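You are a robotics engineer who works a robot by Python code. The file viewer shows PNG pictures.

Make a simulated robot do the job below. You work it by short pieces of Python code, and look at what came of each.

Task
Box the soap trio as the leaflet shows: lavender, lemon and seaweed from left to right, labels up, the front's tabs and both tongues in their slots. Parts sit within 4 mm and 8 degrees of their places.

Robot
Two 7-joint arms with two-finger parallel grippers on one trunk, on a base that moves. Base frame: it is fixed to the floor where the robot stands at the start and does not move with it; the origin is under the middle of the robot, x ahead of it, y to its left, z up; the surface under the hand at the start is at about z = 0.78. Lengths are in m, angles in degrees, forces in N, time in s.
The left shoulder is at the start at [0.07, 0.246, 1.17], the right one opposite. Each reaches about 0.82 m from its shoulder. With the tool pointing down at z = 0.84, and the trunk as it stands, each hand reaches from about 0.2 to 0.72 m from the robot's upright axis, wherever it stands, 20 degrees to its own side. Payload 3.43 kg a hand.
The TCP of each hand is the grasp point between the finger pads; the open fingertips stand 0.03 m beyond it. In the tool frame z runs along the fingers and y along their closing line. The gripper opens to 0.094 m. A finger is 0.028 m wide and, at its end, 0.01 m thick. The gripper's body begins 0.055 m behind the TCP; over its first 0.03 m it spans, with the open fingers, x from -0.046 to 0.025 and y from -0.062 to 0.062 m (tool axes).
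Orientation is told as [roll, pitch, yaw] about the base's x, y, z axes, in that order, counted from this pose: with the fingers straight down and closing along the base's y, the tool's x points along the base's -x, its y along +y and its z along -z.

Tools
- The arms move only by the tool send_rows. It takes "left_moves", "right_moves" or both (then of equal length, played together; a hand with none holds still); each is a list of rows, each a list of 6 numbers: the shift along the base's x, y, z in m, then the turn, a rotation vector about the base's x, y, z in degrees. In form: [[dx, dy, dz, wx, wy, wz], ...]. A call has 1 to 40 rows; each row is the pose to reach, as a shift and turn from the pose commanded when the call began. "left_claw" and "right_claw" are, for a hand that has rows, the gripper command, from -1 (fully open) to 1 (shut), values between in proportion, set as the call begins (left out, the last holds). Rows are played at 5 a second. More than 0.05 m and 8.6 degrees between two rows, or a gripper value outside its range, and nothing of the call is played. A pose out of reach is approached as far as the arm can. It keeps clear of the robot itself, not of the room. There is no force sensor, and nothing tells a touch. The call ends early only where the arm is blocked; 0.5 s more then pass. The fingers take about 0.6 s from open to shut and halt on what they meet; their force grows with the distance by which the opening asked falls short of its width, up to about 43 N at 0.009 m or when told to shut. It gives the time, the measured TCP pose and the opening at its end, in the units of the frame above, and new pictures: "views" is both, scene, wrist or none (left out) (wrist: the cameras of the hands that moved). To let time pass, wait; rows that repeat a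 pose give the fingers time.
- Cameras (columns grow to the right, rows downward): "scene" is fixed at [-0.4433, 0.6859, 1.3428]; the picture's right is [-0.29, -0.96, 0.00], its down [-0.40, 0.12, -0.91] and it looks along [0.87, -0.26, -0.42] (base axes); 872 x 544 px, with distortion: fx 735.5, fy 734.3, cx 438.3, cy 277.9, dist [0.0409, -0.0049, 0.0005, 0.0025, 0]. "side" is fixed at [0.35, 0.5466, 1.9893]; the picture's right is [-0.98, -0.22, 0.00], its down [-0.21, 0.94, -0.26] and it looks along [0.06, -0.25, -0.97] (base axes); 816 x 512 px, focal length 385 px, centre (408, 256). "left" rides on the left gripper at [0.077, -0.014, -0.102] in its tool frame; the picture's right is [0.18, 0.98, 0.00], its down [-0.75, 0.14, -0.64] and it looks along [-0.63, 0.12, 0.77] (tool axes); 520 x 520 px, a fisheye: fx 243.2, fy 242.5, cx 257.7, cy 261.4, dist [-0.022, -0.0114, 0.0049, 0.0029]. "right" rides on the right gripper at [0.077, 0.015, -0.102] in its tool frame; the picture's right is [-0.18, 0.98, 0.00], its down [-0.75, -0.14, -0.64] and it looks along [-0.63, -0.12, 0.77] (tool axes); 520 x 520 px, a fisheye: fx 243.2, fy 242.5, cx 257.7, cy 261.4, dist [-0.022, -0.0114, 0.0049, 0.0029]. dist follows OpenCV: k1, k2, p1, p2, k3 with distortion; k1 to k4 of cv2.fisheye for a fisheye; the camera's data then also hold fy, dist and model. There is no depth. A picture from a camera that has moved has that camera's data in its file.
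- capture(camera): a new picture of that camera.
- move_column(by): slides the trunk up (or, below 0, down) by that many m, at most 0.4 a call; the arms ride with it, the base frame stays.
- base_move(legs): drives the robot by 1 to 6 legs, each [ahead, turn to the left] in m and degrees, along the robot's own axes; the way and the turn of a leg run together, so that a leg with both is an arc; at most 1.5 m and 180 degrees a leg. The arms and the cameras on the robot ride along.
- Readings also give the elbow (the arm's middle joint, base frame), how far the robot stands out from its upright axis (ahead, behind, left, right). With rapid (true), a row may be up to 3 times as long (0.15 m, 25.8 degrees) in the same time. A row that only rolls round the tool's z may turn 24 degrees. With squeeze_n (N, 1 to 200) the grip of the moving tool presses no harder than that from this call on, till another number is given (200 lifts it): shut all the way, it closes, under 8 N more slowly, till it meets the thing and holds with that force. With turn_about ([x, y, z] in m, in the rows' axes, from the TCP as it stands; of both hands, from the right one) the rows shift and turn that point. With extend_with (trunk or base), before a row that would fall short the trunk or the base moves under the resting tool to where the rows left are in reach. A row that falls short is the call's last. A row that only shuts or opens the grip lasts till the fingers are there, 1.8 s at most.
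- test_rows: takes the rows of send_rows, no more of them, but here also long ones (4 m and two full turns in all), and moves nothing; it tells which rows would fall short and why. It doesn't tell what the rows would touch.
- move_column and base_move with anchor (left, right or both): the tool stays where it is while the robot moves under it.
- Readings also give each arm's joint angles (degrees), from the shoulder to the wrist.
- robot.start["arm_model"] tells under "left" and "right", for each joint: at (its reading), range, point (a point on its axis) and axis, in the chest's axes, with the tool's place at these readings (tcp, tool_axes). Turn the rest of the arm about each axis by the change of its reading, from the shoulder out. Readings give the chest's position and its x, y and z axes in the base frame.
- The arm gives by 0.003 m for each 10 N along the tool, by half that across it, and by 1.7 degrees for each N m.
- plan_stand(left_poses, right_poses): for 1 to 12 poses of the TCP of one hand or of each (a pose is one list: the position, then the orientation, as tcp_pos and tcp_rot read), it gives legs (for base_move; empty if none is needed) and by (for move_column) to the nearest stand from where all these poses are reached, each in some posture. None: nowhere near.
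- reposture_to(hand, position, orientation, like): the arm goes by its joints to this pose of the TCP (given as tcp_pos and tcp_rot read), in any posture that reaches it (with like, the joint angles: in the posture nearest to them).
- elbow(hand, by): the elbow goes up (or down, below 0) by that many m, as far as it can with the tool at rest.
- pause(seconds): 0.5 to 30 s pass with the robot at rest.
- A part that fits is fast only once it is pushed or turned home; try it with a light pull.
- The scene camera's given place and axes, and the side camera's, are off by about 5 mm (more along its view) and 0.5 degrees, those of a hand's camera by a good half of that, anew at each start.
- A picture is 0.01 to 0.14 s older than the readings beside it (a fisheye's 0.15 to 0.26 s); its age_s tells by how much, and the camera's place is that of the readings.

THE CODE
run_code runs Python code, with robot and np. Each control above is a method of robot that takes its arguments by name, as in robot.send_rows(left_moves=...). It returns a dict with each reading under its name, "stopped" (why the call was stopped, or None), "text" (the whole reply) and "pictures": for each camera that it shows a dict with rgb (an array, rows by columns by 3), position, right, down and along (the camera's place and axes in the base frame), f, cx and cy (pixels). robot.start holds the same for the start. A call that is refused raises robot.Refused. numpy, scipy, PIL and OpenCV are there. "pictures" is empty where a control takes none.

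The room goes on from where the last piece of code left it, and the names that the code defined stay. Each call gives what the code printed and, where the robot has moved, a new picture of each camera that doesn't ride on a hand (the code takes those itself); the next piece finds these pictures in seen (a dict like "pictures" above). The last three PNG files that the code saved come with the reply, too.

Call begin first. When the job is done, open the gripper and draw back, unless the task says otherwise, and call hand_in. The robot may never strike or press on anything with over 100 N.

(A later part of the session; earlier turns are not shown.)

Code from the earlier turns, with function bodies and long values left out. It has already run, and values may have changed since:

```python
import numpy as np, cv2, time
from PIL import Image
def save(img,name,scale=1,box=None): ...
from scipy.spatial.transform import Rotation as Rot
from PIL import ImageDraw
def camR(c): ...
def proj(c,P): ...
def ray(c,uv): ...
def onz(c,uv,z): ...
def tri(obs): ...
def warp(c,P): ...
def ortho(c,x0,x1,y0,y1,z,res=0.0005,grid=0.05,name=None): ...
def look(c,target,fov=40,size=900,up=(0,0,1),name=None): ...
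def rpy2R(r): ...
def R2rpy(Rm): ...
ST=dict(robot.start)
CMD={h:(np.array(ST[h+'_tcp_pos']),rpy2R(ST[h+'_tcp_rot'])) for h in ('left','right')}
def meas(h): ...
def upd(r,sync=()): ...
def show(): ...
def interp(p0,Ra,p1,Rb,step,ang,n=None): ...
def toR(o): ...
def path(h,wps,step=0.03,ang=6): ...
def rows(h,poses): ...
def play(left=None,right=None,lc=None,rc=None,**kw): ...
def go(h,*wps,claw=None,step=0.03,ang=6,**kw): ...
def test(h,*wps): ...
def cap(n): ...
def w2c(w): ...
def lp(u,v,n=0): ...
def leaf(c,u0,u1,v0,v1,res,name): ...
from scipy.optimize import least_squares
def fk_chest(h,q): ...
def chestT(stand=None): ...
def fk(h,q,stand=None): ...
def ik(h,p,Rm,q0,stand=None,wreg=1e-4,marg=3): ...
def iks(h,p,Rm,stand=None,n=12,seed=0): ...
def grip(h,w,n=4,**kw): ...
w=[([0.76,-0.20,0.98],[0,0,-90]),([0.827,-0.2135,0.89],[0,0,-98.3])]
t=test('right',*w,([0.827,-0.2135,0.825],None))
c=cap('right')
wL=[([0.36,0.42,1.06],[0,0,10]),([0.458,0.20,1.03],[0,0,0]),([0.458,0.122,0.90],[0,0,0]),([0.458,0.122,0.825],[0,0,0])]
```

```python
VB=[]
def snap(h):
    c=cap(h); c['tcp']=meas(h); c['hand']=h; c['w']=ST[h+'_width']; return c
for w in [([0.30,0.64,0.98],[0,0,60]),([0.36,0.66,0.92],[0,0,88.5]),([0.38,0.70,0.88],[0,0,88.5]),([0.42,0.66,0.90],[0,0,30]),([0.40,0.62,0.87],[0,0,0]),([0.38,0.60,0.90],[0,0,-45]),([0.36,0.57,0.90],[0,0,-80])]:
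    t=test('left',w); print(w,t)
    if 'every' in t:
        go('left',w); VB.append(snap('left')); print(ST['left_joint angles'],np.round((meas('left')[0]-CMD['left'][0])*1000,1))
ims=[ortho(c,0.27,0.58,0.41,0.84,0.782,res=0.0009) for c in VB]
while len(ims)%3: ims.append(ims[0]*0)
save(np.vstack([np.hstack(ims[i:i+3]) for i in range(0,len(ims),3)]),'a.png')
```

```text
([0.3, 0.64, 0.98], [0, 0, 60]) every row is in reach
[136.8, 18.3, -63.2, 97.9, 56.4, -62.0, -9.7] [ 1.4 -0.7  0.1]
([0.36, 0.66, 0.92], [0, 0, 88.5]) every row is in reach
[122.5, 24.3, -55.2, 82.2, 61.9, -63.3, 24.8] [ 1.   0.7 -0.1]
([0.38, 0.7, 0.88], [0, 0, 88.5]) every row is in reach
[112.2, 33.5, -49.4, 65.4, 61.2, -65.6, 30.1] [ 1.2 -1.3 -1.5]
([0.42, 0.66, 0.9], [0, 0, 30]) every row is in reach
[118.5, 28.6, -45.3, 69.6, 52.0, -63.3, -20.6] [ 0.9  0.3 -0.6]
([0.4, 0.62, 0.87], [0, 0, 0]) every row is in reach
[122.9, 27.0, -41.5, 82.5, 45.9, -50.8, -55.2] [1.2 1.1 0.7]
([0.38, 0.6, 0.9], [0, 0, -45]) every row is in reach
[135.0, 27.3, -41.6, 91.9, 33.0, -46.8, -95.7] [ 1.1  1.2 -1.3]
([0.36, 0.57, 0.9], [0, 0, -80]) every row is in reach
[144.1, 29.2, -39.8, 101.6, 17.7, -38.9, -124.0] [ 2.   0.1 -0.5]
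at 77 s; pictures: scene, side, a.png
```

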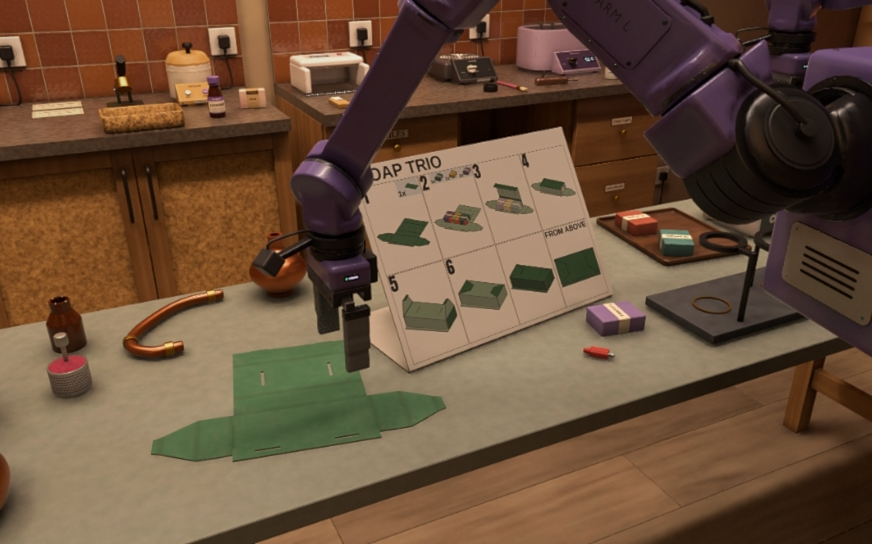

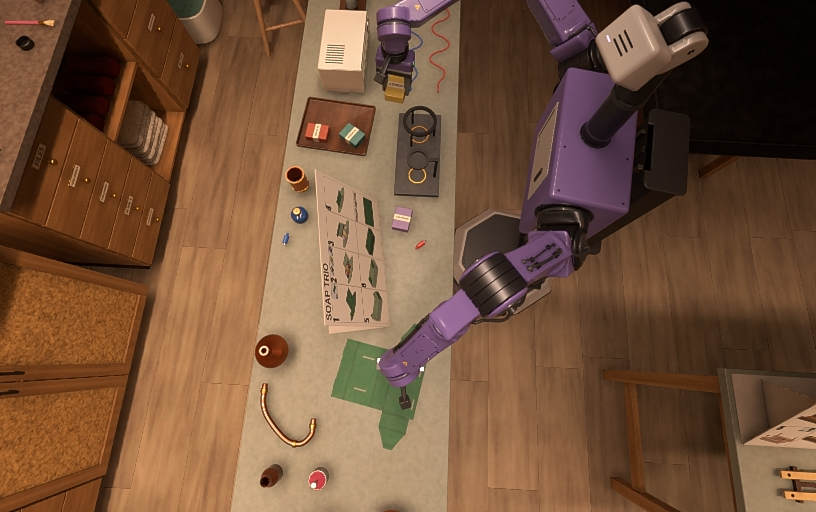

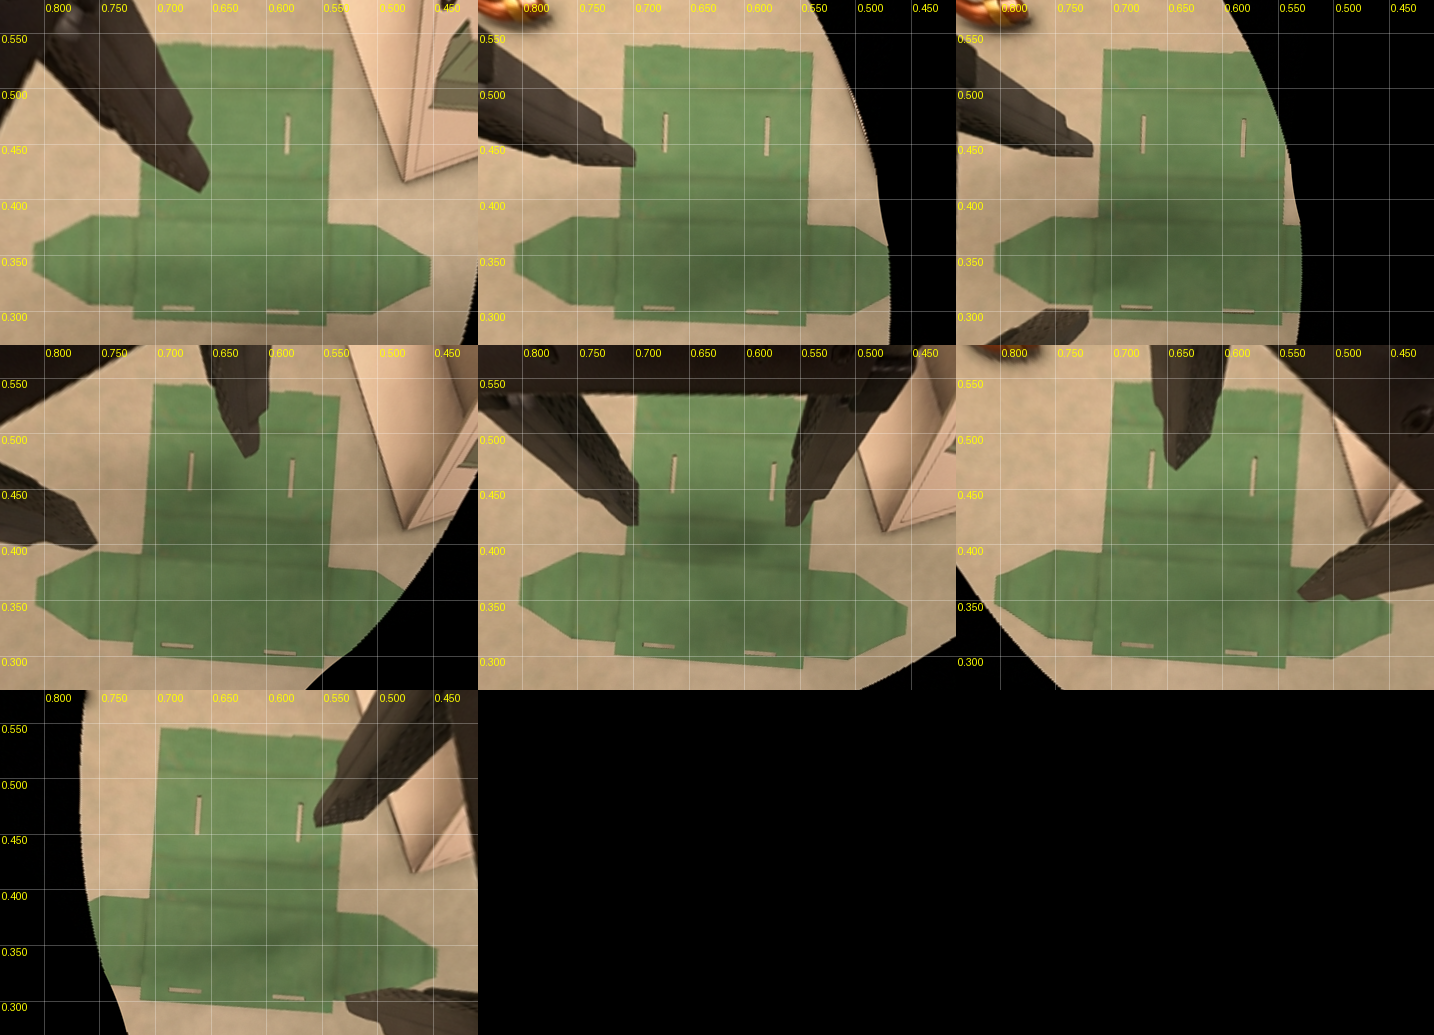

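```python
def wait(s=0.5): return upd(robot.pause(seconds=s))
wait(1.0); c=snap('left'); print(VB[-1]['tcp'][0],R2rpy(VB[-1]['tcp'][1]),c['tcp'][0],R2rpy(c['tcp'][1]))
a=ortho(VB[-1],0.27,0.58,0.41,0.84,0.782,res=0.0006); b=ortho(c,0.27,0.58,0.41,0.84,0.782,res=0.0006)
save(np.hstack([a,b]),'a.png')
g=lambda i: cv2.cvtColor(i,cv2.COLOR_RGB2GRAY).astype(np.float32)
print(cv2.phaseCorrelate(g(VB[-1]['rgb'])[20:180,120:400],g(c['rgb'])[20:180,120:400]))
```

```text
[0.362  0.5701 0.8995] [  0.2   0.1 -80.2] [0.362  0.5703 0.8994] [  0.    0.1 -80.2]
((-0.012357342498290791, -0.04299835292758303), 0.7432444373766581)
at 78 s; pictures: scene, side, a.png
```

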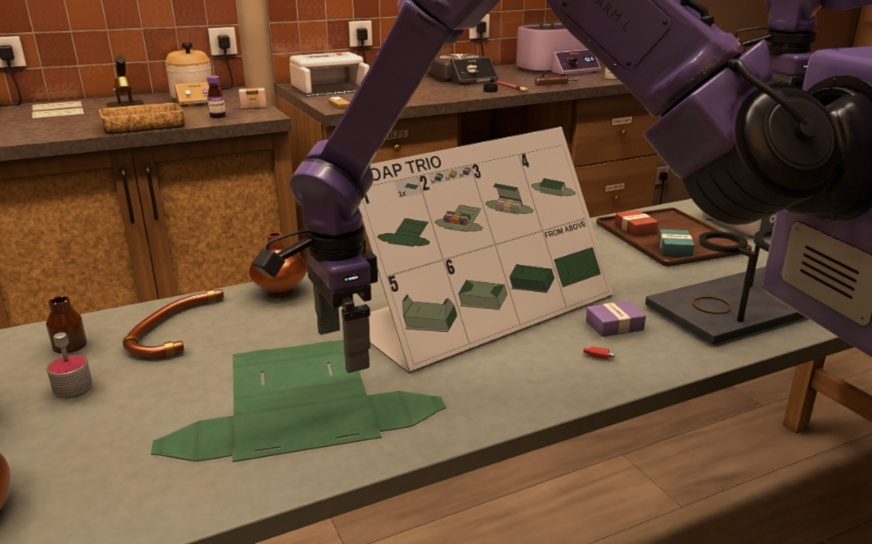

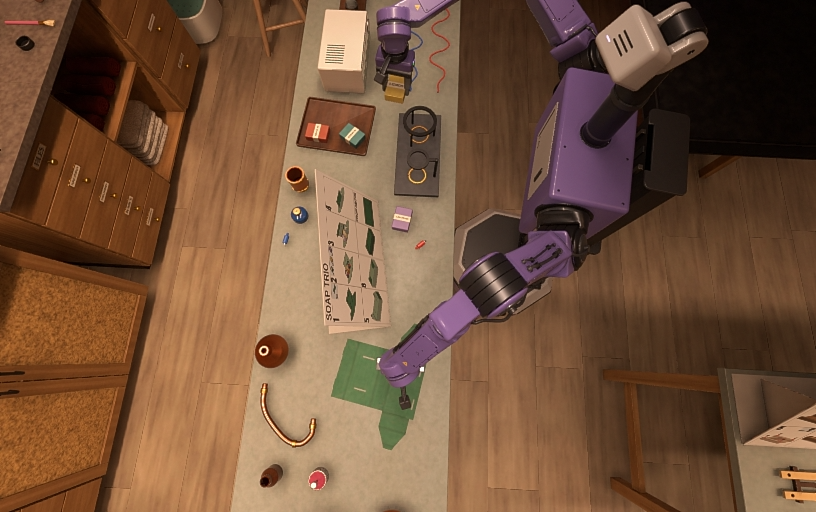

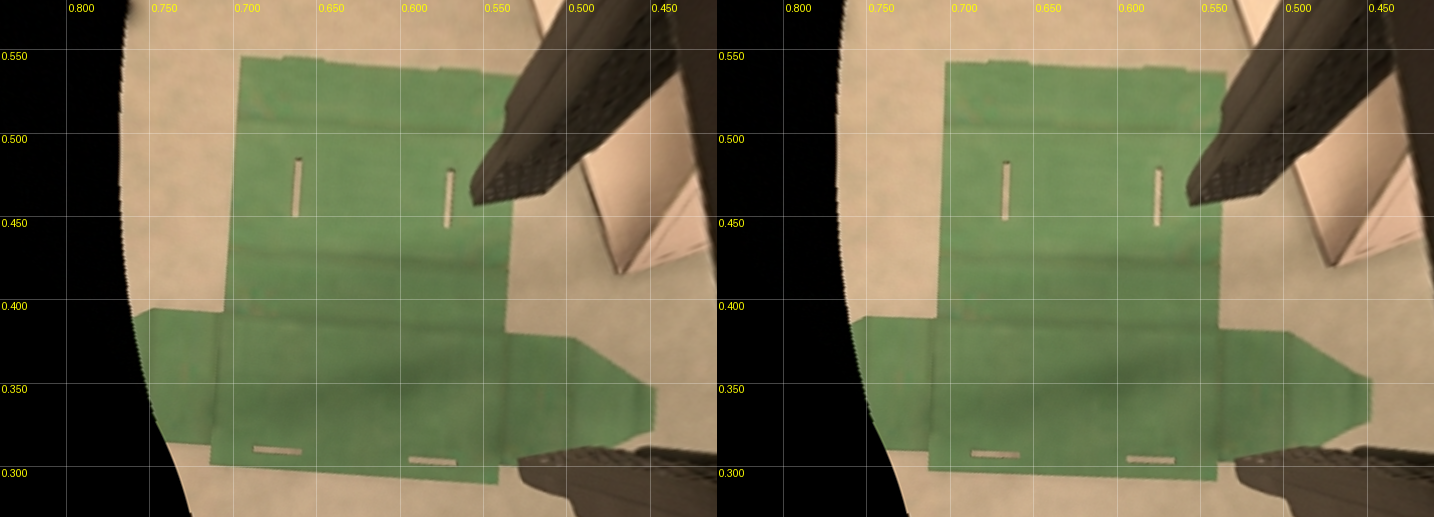

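```python
def snap(h,pause=True):
    if pause: wait(0.5)
    c=cap(h); c['tcp']=meas(h); c['hand']=h; c['w']=ST[h+'_width']; return c
VB=[c]
for w in [([0.38,0.60,0.90],[0,0,-45]),([0.40,0.62,0.87],[0,0,0]),([0.40,0.62,0.92],[0,-20,0]),([0.42,0.66,0.90],[0,0,30]),([0.38,0.70,0.88],[0,0,88.5]),([0.36,0.66,0.92],[0,0,88.5]),([0.36,0.64,0.92],[0,20,40]),([0.30,0.64,0.98],[0,0,60])]:
    t=test('left',w)
    if 'every' in t:
        go('left',w); VB.append(snap('left'))
    else: print(w,t)
ims=[ortho(c,0.27,0.58,0.41,0.84,0.782,res=0.0009) for c in VB]
while len(ims)%3: ims.append(ims[0]*0)
save(np.vstack([np.hstack(ims[i:i+3]) for i in range(0,len(ims),3)]),'a.png')
for c in VB:
    p,Rm=c['tcp']; print(np.round(Rm.T@(c['position']-p),4),np.round(Rm.T@c['along'],3))
```

```text
[ 0.0776 -0.0153 -0.1021] [-0.63   0.121  0.767]
[ 0.0772 -0.0148 -0.1002] [-0.63   0.121  0.767]
[ 0.0773 -0.0138 -0.1029] [-0.632  0.117  0.766]
[ 0.0778 -0.0152 -0.1005] [-0.629  0.12   0.768]
[ 0.0771 -0.0143 -0.102 ] [-0.632  0.117  0.766]
[ 0.0769 -0.0139 -0.1019] [-0.63   0.119  0.767]
[ 0.0772 -0.0149 -0.0996] [-0.632  0.118  0.766]
[ 0.0774 -0.014  -0.1003] [-0.63   0.119  0.767]
[ 0.0783 -0.0168 -0.1012] [-0.631  0.119  0.767]
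at 96 s; pictures: scene, side, a.png
```

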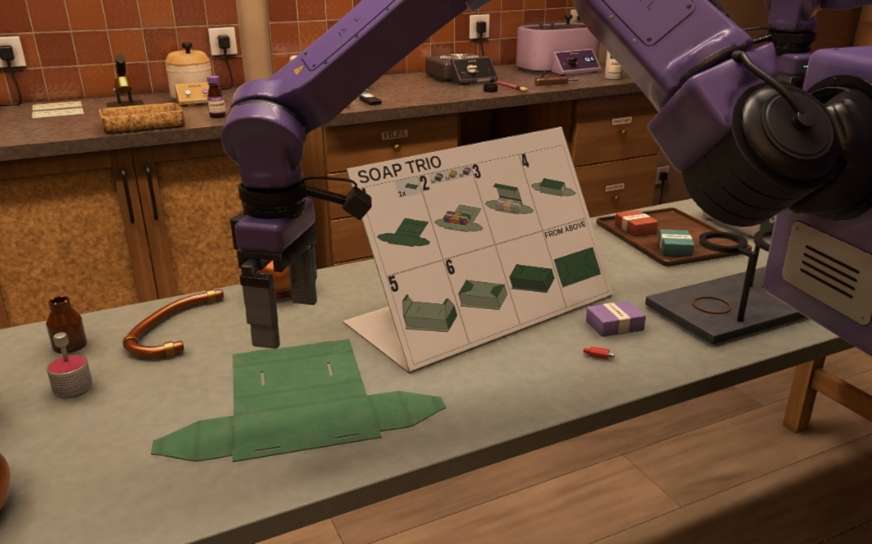

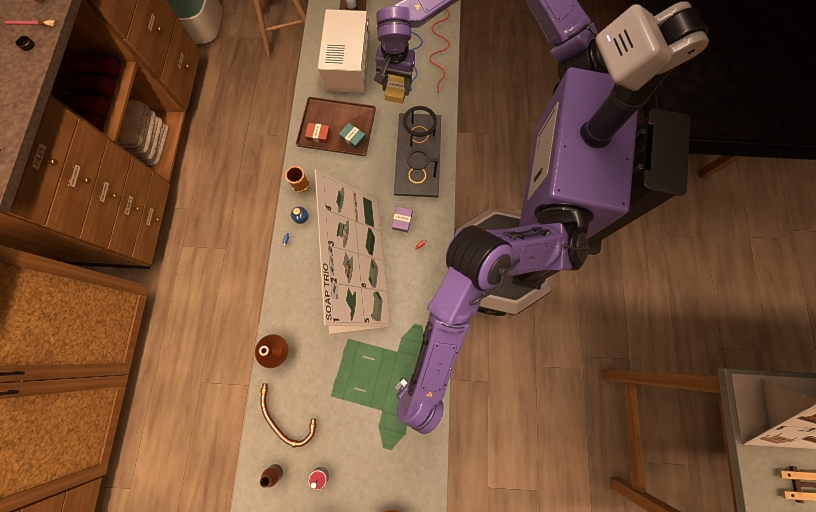

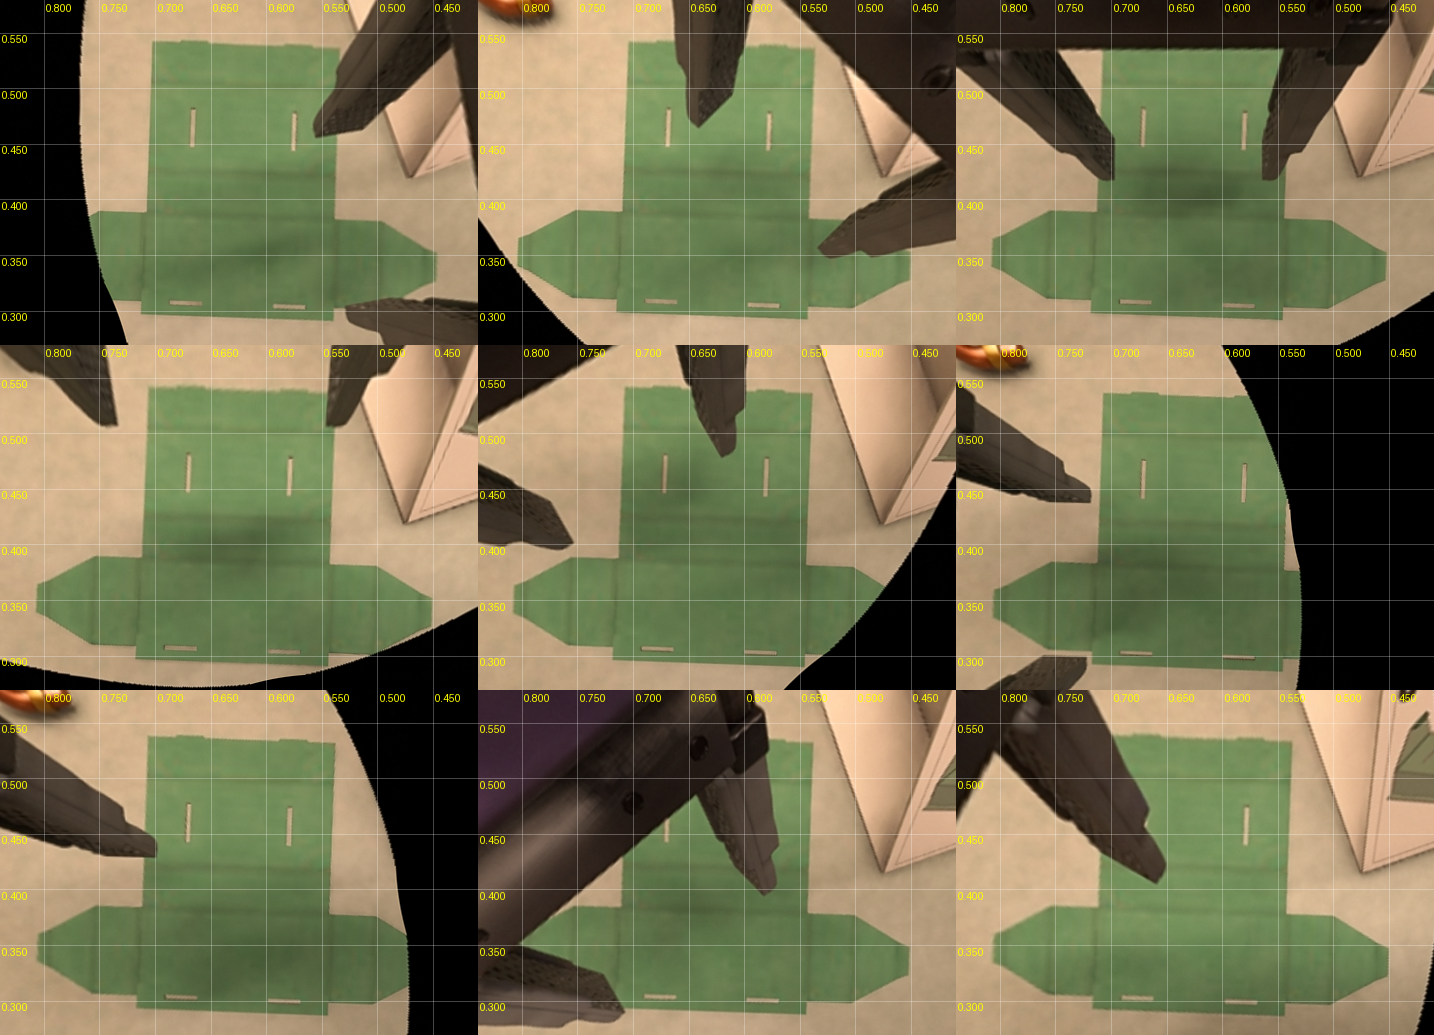

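```python
from scipy.ndimage import map_coordinates, gaussian_filter
CAL={'left':np.zeros(6),'right':np.zeros(6),'scene':np.zeros(6),'side':np.zeros(6)}
def corr(c,d):
    M=camR(c); o=dict(c); o['position']=np.array(c['position'])+M.T@d[:3]
    M2=Rot.from_rotvec(d[3:]).as_matrix().T@M
    o['right'],o['down'],o['along']=M2; return o
def blank_pts(pose,uv):
    x,y,z,a=pose; uv=np.asarray(uv,float); ca,sa=np.cos(a),np.sin(a)
    w=uv[...,2] if uv.shape[-1]==3 else 0*uv[...,0]
    return np.stack([x+ca*uv[...,0]-sa*uv[...,1],y+sa*uv[...,0]+ca*uv[...,1],z+w],-1)
D0=dict(Lb=.091,Wb=.0875,sf=.079,sb=.001,v1=.127,v2=.167,v3=.178,tw=.0165,te=.0125,Wl=.085,Lf=.155,tab=.1567,s0=.0825,s1=.0785,sv0=.033,sv1=.062,l0=.063,l1=.098,lv0=.044,lv1=.048)
def segs(D):
    g=D.__getitem__; S=[]; m=-(g('sf')+g('sb'))/2
    # (p0,p1,outward normal hint)
    S.append(((-g('Lb'),-.08),(-g('Lb'),.08),(-1,0)))
    S.append(((g('Lf'),-.028),(g('Lf'),.028),(1,0)))
    for s in (1,-1):
        S+= [((-.089,s*g('Wb')),(-.082,s*g('Wb')),(0,s)),((-g('sf'),s*.092),(-g('sf'),s*.124),(-1,0)),((-g('sb'),s*.092),(-g('sb'),s*.124),(1,0)),
             ((-g('sf'),s*g('v1')),(m-g('tw'),s*.167),(-1,s*.5)),((-g('sb'),s*g('v1')),(m+g('tw'),s*.167),(1,s*.5)),
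             ((m-.01,s*g('v3')),(m+.01,s*g('v3')),(0,s)),((.005,s*g('Wl')),(.15,s*g('Wl')),(0,s)),
             ((g('Lf'),s*.066),(g('Lf'),s*.082),(1,0)),((g('tab'),s*.04),(g('tab'),s*.055),(1,0)),
             ((-g('s0'),s*.037),(-g('s0'),s*.058),(1,0)),((-g('s1'),s*.037),(-g('s1'),s*.058),(-1,0)),
             ((.067,s*g('lv0')),(.094,s*g('lv0')),(0,s)),((.067,s*g('lv1')),(.094,s*g('lv1')),(0,-s))]
    return S
def green(rgb):
    f=rgb.astype(np.float32); return (f[...,1]-f[...,0])/(f[...,1]+f[...,0]+10)
def find_edges(c,pose,D,rng=0.005,skip=()):
    G=green(c['rgb']); V=c['rgb'].astype(np.float32)[...,0]; out=[]
    for i,(a,b,n) in enumerate(segs(D)):
        if i in skip: continue
        a=np.array(a);b=np.array(b); t=(b-a)/np.linalg.norm(b-a); nn=np.array([-t[1],t[0]]); nn*=np.sign(nn@n)
        slot=(i>=2 and (i-2)%13>=9)
        if slot and rng>0.002: continue
        k=max(2,int(np.linalg.norm(b-a)/0.005))
        for s in (np.arange(k)+.5)/k*.8+.1:
            r=min(rng,0.002) if slot else rng
            ds=np.linspace(-r-.0008,r+.0008,61); q=a+(b-a)*s+ds[:,None]*nn
            uv=proj(c,blank_pts(pose,q))
            if uv.min()<2 or uv[:,0].max()>G.shape[1]-3 or uv[:,1].max()>G.shape[0]-3: continue
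            gg=map_coordinates(G,[uv[:,1],uv[:,0]],order=1); vv=map_coordinates(V,[uv[:,1],uv[:,0]],order=1)
            hi=gg[:6].mean(); lo=gg[-12:].min() if slot else gg[-6:].mean()
            vo=vv[-20:].max() if slot else vv[-6:].mean()
            if hi<0.06 or lo>0.0 or vo<1.25*vv[:6].mean() or vv[:6].mean()<35: continue
            mid=(vv[:6].mean()+vo)/2; j=np.argmax(vv>mid)
            if j<2: continue
            f=(mid-vv[j-1])/(vv[j]-vv[j-1]); out.append((i,uv[j-1]+f*(uv[j]-uv[j-1])))
    return out
def rays(c,UV):
    UV=np.asarray(UV,float)
    if c.get('model')=='fisheye':
        x=(UV[:,0]-c['cx'])/c['f']; y=(UV[:,1]-c['cy'])/c['fy']; td=np.hypot(x,y); th=td.copy(); k=c['dist']
        for _ in range(20): th=td/(1+k[0]*th**2+k[1]*th**4+k[2]*th**6+k[3]*th**8)
        return np.stack([x/td*np.sin(th),y/td*np.sin(th),np.cos(th)],-1)
    return np.array([camR(c)@ray(c,u) for u in UV])
def edge_res(c,idx,dirs,pose,S):
    d=dirs@camR(c); p=c['position']; P=p+d*((pose[2]-p[2])/d[:,2])[:,None]
    ca,sa=np.cos(pose[3]),np.sin(pose[3]); dx=P[:,0]-pose[0]; dy=P[:,1]-pose[1]
    q=np.stack([ca*dx+sa*dy,-sa*dx+ca*dy],-1)
    A=np.array([s[0] for s in S]); B=np.array([s[1] for s in S]); T=(B-A)/np.linalg.norm(B-A,axis=1)[:,None]; N=np.stack([-T[:,1],T[:,0]],-1)
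    return ((q-A[idx])*N[idx]).sum(1)
keys=['Lb','Wb','sf','v1','v3','tw','Wl','Lf','tab','s0','s1','lv0','lv1']
BP=np.array([0.3845,0.6255,0.782,np.radians(-2.0)]); D=dict(D0); cal=np.zeros(6); per=np.zeros((len(VB),6))
for it,rng in enumerate((0.006,0.003,0.002,0.002)):
    E=[find_edges(corr(corr(c,cal),per[i]),BP,D,rng) for i,c in enumerate(VB)]
    dat=[(np.array([e[0] for e in es]),rays(c,[e[1] for e in es])) for c,es in zip(VB,E)]
    def f(x):
        pose=x[:4]; cl=x[4:10]; Dd=dict(D); Dd.update(zip(keys,x[10:10+len(keys)])); S=segs(Dd); pp=x[10+len(keys):].reshape(-1,6)
        r=[edge_res(corr(corr(c,cl),pp[i]),*dat[i],pose,S)/0.0006 for i,c in enumerate(VB)]
        return np.concatenate(r+[cl[:3]/0.004,cl[3:]/0.008,(x[10:10+len(keys)]-[D0[k] for k in keys])/0.003,(pp[:,:3]/0.0004).ravel(),(pp[:,3:]/0.001).ravel()])
    s=least_squares(f,np.r_[BP,cal,[D[k] for k in keys],per.ravel()],x_scale=0.001,loss='soft_l1',max_nfev=15)
    BP=s.x[:4]; cal=s.x[4:10]; D.update(zip(keys,s.x[10:10+len(keys)])); per=s.x[10+len(keys):].reshape(-1,6)
    print([len(e) for e in E],'rms mm',np.std(s.fun[:sum(map(len,E))])*0.6)
print(BP[:3],np.degrees(BP[3])); print('cal mm',cal[:3]*1000,'deg',np.degrees(cal[3:])); print({k:round(v*1000,1) for k,v in D.items()}); print(np.round(np.c_[per[:,:3]*1000,np.degrees(per[:,3:])],2))
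CAL['left']=cal.copy(); BP0=BP.copy()
def bview(c,pose,u0,u1,v0,v1,w=0,res=0.00025,grid=0.01,name=None):
    us=np.arange(u1,u0,-res); vs=np.arange(v1,v0,-res); U,V=np.meshgrid(us,vs,indexing='ij')
    im=Image.fromarray(warp(c,blank_pts(pose,np.stack([U,V,U*0+w],-1)))); d=ImageDraw.Draw(im,'RGBA')
    if grid:
        for g in np.arange(np.ceil(u0/grid)*grid,u1,grid):
            v=(u1-g)/res; d.line([(0,v),(im.width,v)],fill=(255,255,255,45)); d.text((2,v),'%d'%round(g*1000),fill=(255,255,0,255))
        for g in np.arange(np.ceil(v0/grid)*grid,v1,grid):
            u=(v1-g)/res; d.line([(u,0),(u,im.height)],fill=(255,255,255,45)); d.text((u+2,2),'%d'%round(g*1000),fill=(255,255,0,255))
    if name: im.save(name)
    return np.array(im)
bview(corr(corr(VB[3],cal),per[3]),BP,-0.1,0.17,-0.19,0.19,res=0.00028,name='a.png')
```

```text
[131, 157, 120, 162, 140, 80, 143, 92, 141] rms mm 0.1478201125337378
[129, 153, 115, 156, 146, 118, 160, 110, 150] rms mm 0.12989142963815514
[145, 174, 145, 171, 169, 145, 180, 118, 138] rms mm 0.13681214461165866
[144, 174, 147, 171, 178, 152, 188, 127, 144] rms mm 0.1472427564908661
[0.38474244 0.62605588 0.78128712] -1.8190145983314805
cal mm [-2.61786954 -1.46171136 -4.17852648] deg [-0.14136616  0.21695391 -0.13223656]
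{'Lb': np.float64(93.6), 'Wb': np.float64(87.5), 'sf': np.float64(81.8), 'sb': 1.0, 'v1': np.float64(128.3), 'v2': 167.0, 'v3': np.float64(179.7), 'tw': np.float64(18.3), 'te': 12.5, 'Wl': np.float64(85.4), 'Lf': np.float64(155.3), 'tab': np.float64(157.2), 's0': np.float64(83.6), 's1': np.float64(80.1), 'sv0': 33.0, 'sv1': 62.0, 'l0': 63.0, 'l1': 98.0, 'lv0': np.float64(44.2), 'lv1': np.float64(47.8)}
[[ 0.17 -0.31  0.86  0.02 -0.01  0.04]
 [-0.6   0.21 -0.41  0.01 -0.01 -0.01]
 [-0.46 -1.07 -0.06  0.04 -0.04 -0.03]
 [ 0.39  0.15  0.2  -0.06  0.01  0.02]
 [ 0.4  -0.66  0.24  0.04  0.02  0.02]
 [-0.25 -0.08 -0.54 -0.   -0.02 -0.03]
 [ 0.42  0.25 -0.34  0.    0.07 -0.02]
 [-0.04  0.94 -0.25 -0.04 -0.03  0.05]
 [-0.16  0.12  0.89 -0.02  0.03 -0.02]]
at 96 s; pictures: a.png
```

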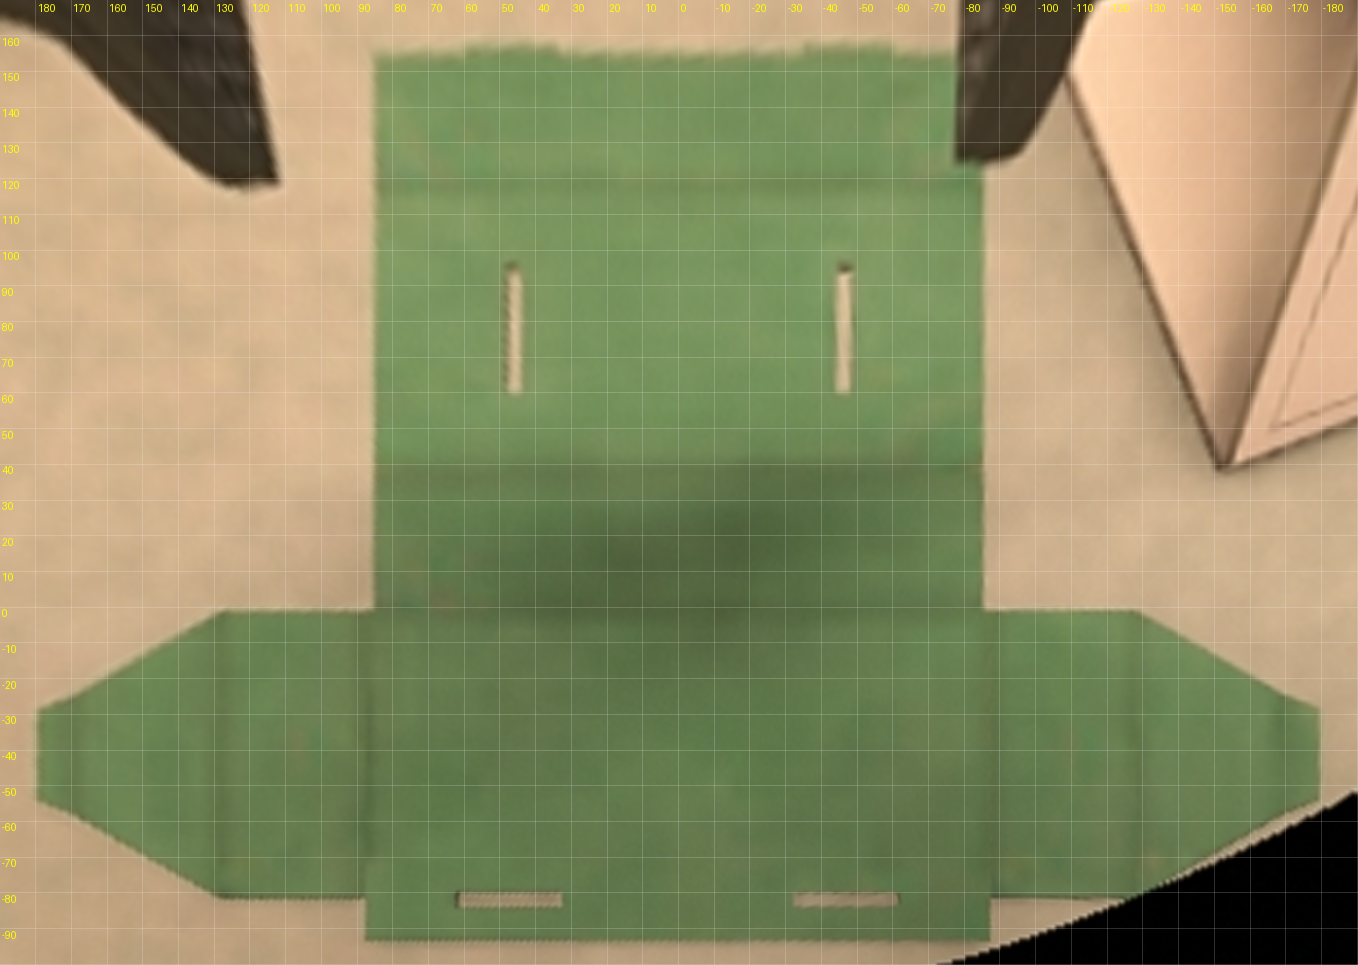

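```python
def snap(h,pause=True):
    if pause: wait(0.5)
    c0=cap(h); c=corr(c0,CAL[h]); c['raw']=c0
    if h in('left','right'): c['tcp']=meas(h); c['hand']=h; c['w']=ST[h+'_width']
    return c
wL=[([0.36,0.42,1.04],[0,0,10]),([0.458,0.20,1.0],[0,0,0]),([0.458,0.123,0.89],[0,0,0])]
t=test('left',*wL,([0.458,0.123,0.825],[0,0,0])); print(t)
if 'every' in t:
    go('left',*wL); c=snap('left'); show()
    ortho(c,0.40,0.52,0.05,0.20,0.808,res=0.0002,grid=0.01,name='a.png')
```

```text
every row is in reach
left [0.4591 0.1224 0.8885] [0.0, 0.0, 0.1] w 0.0942 j [138.8, -14.9, 11.2, 108.1, 15.8, -33.4, 21.0] elb [0.2764, 0.1672, 1.3589] err mm [ 1.1 -0.6 -1.5]
right [ 0.5408 -0.1712  1.0708] [-0.1, 0.1, -90.3] w 0.0545 j [126.9, 32.2, 54.7, 88.9, 93.2, 94.4, -74.6] elb [0.2846, -0.3767, 1.3089] err mm [ 2.1 -1.4  0.5]
t 101.9 base [0.0031, -0.0032, -0.2] chest [0.0, 0.0011, 1.1685] stopped None
at 102 s; pictures: scene, side, a.png
```

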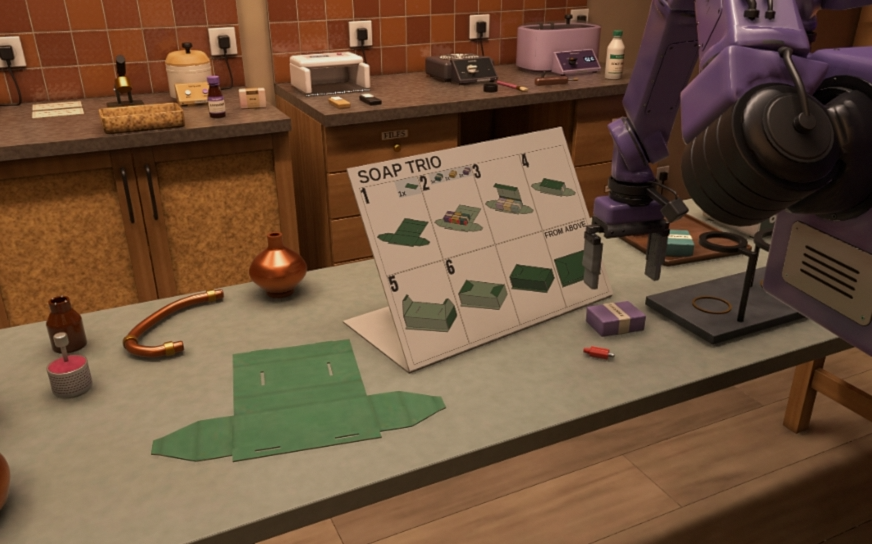

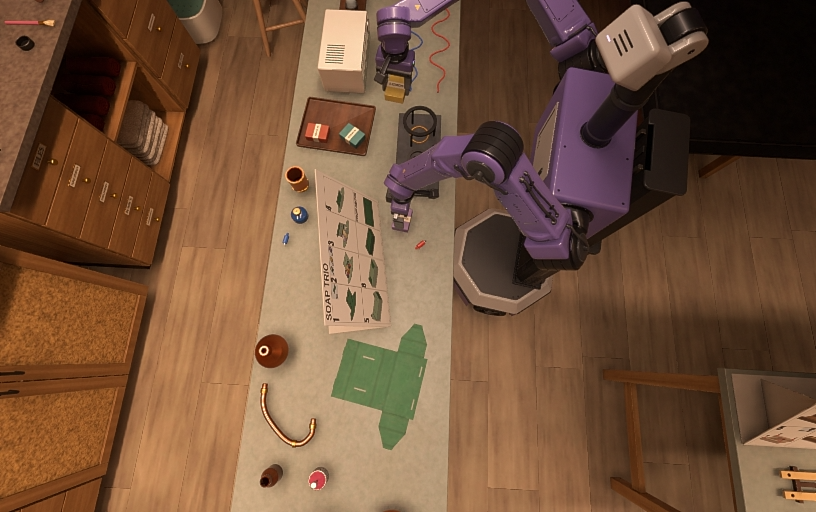

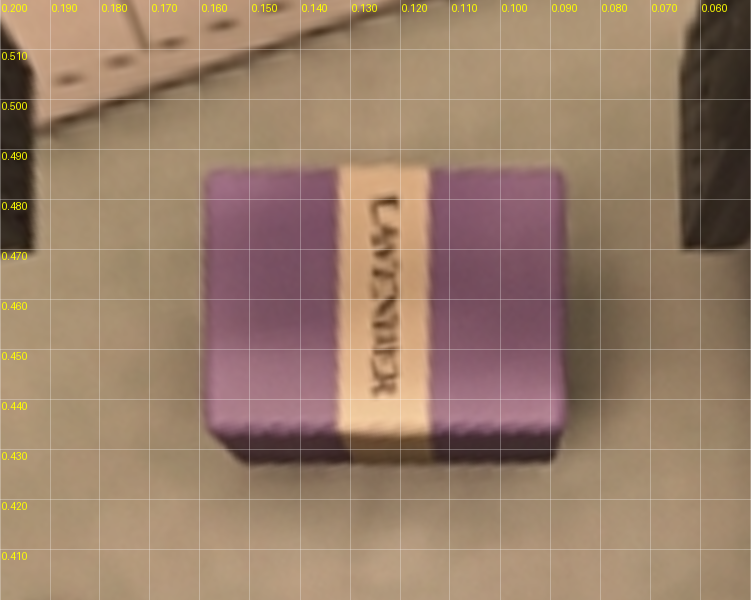

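```python
NOM={'left':dict(p=np.array([0.077,-0.014,-0.102])),'right':dict(p=np.array([0.077,0.015,-0.102]))}
def toolcam(h,cs):
    ps=[c['tcp'][1].T@(c['position']-c['tcp'][0]) for c in cs]; Ms=[camR(c)@c['tcp'][1] for c in cs]
    M=Rot.from_matrix(Ms).mean().as_matrix(); o=dict(cs[-1]); o['position']=np.mean(ps,0); o['right'],o['down'],o['along']=M; return o
TC={'left':toolcam('left',VB)}; print(TC['left']['position'])
def overlay(c,pts,box,scale,cols=None,lines=()):
    img=cv2.resize(c['rgb'][box[1]:box[3],box[0]:box[2]],None,fx=scale,fy=scale,interpolation=cv2.INTER_CUBIC)
    for k,P in enumerate(pts):
        for u in np.reshape(P,(-1,2)):
            q=((u-np.array(box[:2])+0.5)*scale-0.5); cv2.circle(img,(int(round(q[0])),int(round(q[1]))),2,(cols or [(255,0,0),(0,255,0),(0,200,255)])[k],-1)
    return img
P=np.array([[sx*0.014,sy*0.047,z] for sx in(1,-1) for sy in(1,-1) for z in (0.03,0.02,0.01,0)]+[[0.014,sy*0.057,0.03] for sy in (1,-1)])
t=dict(TC['left']); t['rgb']=np.clip(VB[3]['rgb']*1.6,0,255).astype(np.uint8)
a=overlay(t,[proj(t,P),proj(corr(t,CAL['left']),P)],(130,180,220,290),8)
b=overlay(t,[proj(t,P),proj(corr(t,CAL['left']),P)],(305,200,395,310),8)
save(np.hstack([a,b]),'a.png')
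```

```text
[ 0.07744001 -0.01479652 -0.101174  ]
at 102 s; pictures: a.png
```

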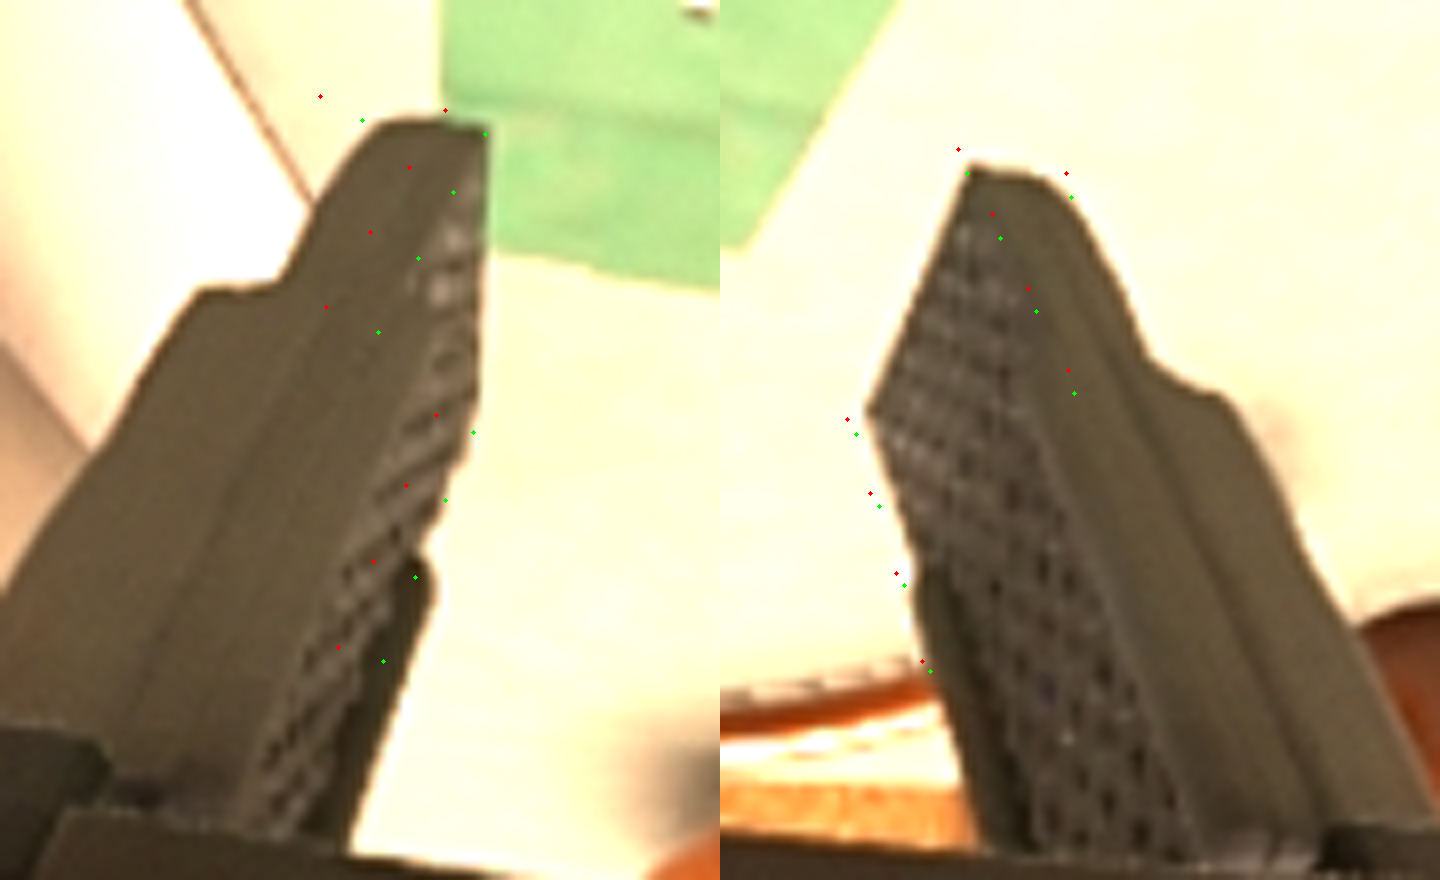

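```python
cA=c
go('left',([0.4595,0.1235,0.85],[0,0,0.3]),step=0.015)
cB=snap('left')
go('left',([0.4595,0.1235,0.824],None),step=0.01)
cC=snap('left')
grip('left',0,n=6,squeeze_n=20); print(ST['left_width'],ST['left_tcp_pos'])
cD=snap('left')
for k in (cA,cB,cC,cD): print(k['position'],k['tcp'][0])
save(np.hstack([ortho(k,0.42,0.50,0.075,0.175,0.808,res=0.0002,grid=0.01) for k in (cB,cC,cD)]),'a.png')
```

```text
0.0746 [0.4599, 0.1244, 0.8224]
[0.37865211 0.10291231 0.99275659] [0.4591 0.1224 0.8885]
[0.38105885 0.10471128 0.95416476] [0.4607 0.1223 0.8493]
[0.37925625 0.10521362 0.92646443] [0.4598 0.1245 0.8223]
[0.37935828 0.10511298 0.92656642] [0.4599 0.1244 0.8224]
at 108 s; pictures: scene, side, a.png
```

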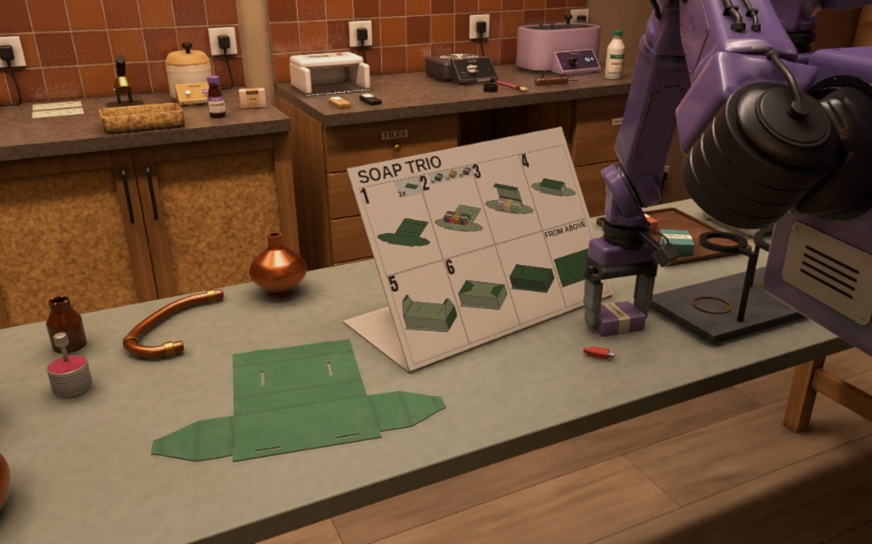

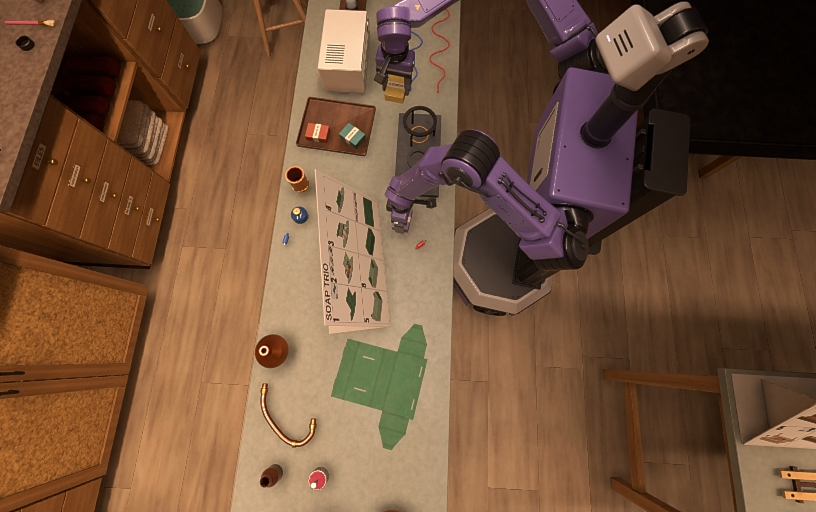

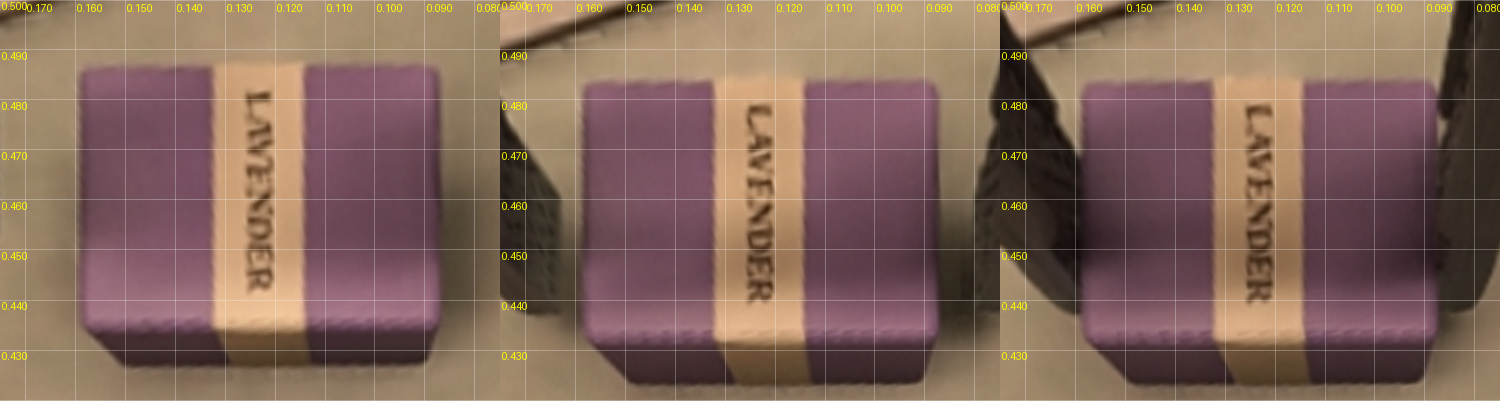

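```python
def bp(u,v,w=0,pose=None): return blank_pts(BP if pose is None else pose,[u,v,w])
YB=np.degrees(BP[3])
go('left',([0.4595,0.1235,0.86],None),step=0.012)
tgt=bp(-0.0415,0.0545); 
wL=[([0.45,0.14,0.96],None),([0.34,0.42,0.98],[0,0,30]),([tgt[0],tgt[1],0.92],[0,0,90+YB]),([tgt[0],tgt[1],0.84],None)]
t=test('left',*wL,([tgt[0],tgt[1],0.824],None)); print(t)
def fit_blank(c,pose,free=(0,1,3),rngs=(0.004,0.002,0.002),skip=()):
    pose=np.array(pose,float); free=list(free); S=segs(D)
    for rng in rngs:
        es=find_edges(c,pose,D,rng,skip); idx=np.array([e[0] for e in es]); dirs=rays(c,[e[1] for e in es])
        def f(x):
            p=pose.copy(); p[free]=x; return edge_res(c,idx,dirs,p,S)/0.0004
        s=least_squares(f,pose[free],x_scale=0.001,loss='soft_l1'); pose[free]=s.x
    print('blank fit n',len(es),'rms',round(np.std(s.fun)*0.4,2),np.round(pose[:3],4),round(np.degrees(pose[3]),2))
    return pose
if 'every' in t:
    go('left',*wL[:3]); go('left',wL[3],step=0.015); c=snap('left'); show()
    pz=fit_blank(c,BP); fit_blank(c,BP,free=(0,1,2,3))
    dz=c['tcp'][0][2]-0.8224
    save(np.hstack([bview(c,pz,-0.1,0.02,-0.02,0.11,w=0,res=0.0002),bview(c,pz,-0.1,0.02,-0.02,0.11,w=0.8012+dz-pz[2],res=0.0002)]),'a.png')
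```

```text
every row is in reach
left [0.3464 0.683  0.8397] [0.1, -0.1, 87.9] w 0.0746 j [126.9, 45.6, -37.5, 74.7, 25.4, -47.8, 35.1] elb [0.2383, 0.4664, 1.2636] err mm [ 1.4  1.2 -0.3]
right [ 0.5409 -0.1708  1.0708] [-0.1, 0.0, -90.3] w 0.0545 j [126.9, 32.2, 54.7, 88.9, 93.2, 94.4, -74.6] elb [0.2846, -0.3767, 1.3089] err mm [ 2.2 -1.   0.5]
t 117.0 base [0.0031, -0.0032, -0.2] chest [0.0002, 0.0016, 1.1685] stopped None
blank fit n 90 rms 0.45 [0.3844 0.6263 0.7813] -1.69
blank fit n 108 rms 0.21 [0.3839 0.6271 0.7801] -1.83
at 117 s; pictures: scene, side, a.png
```

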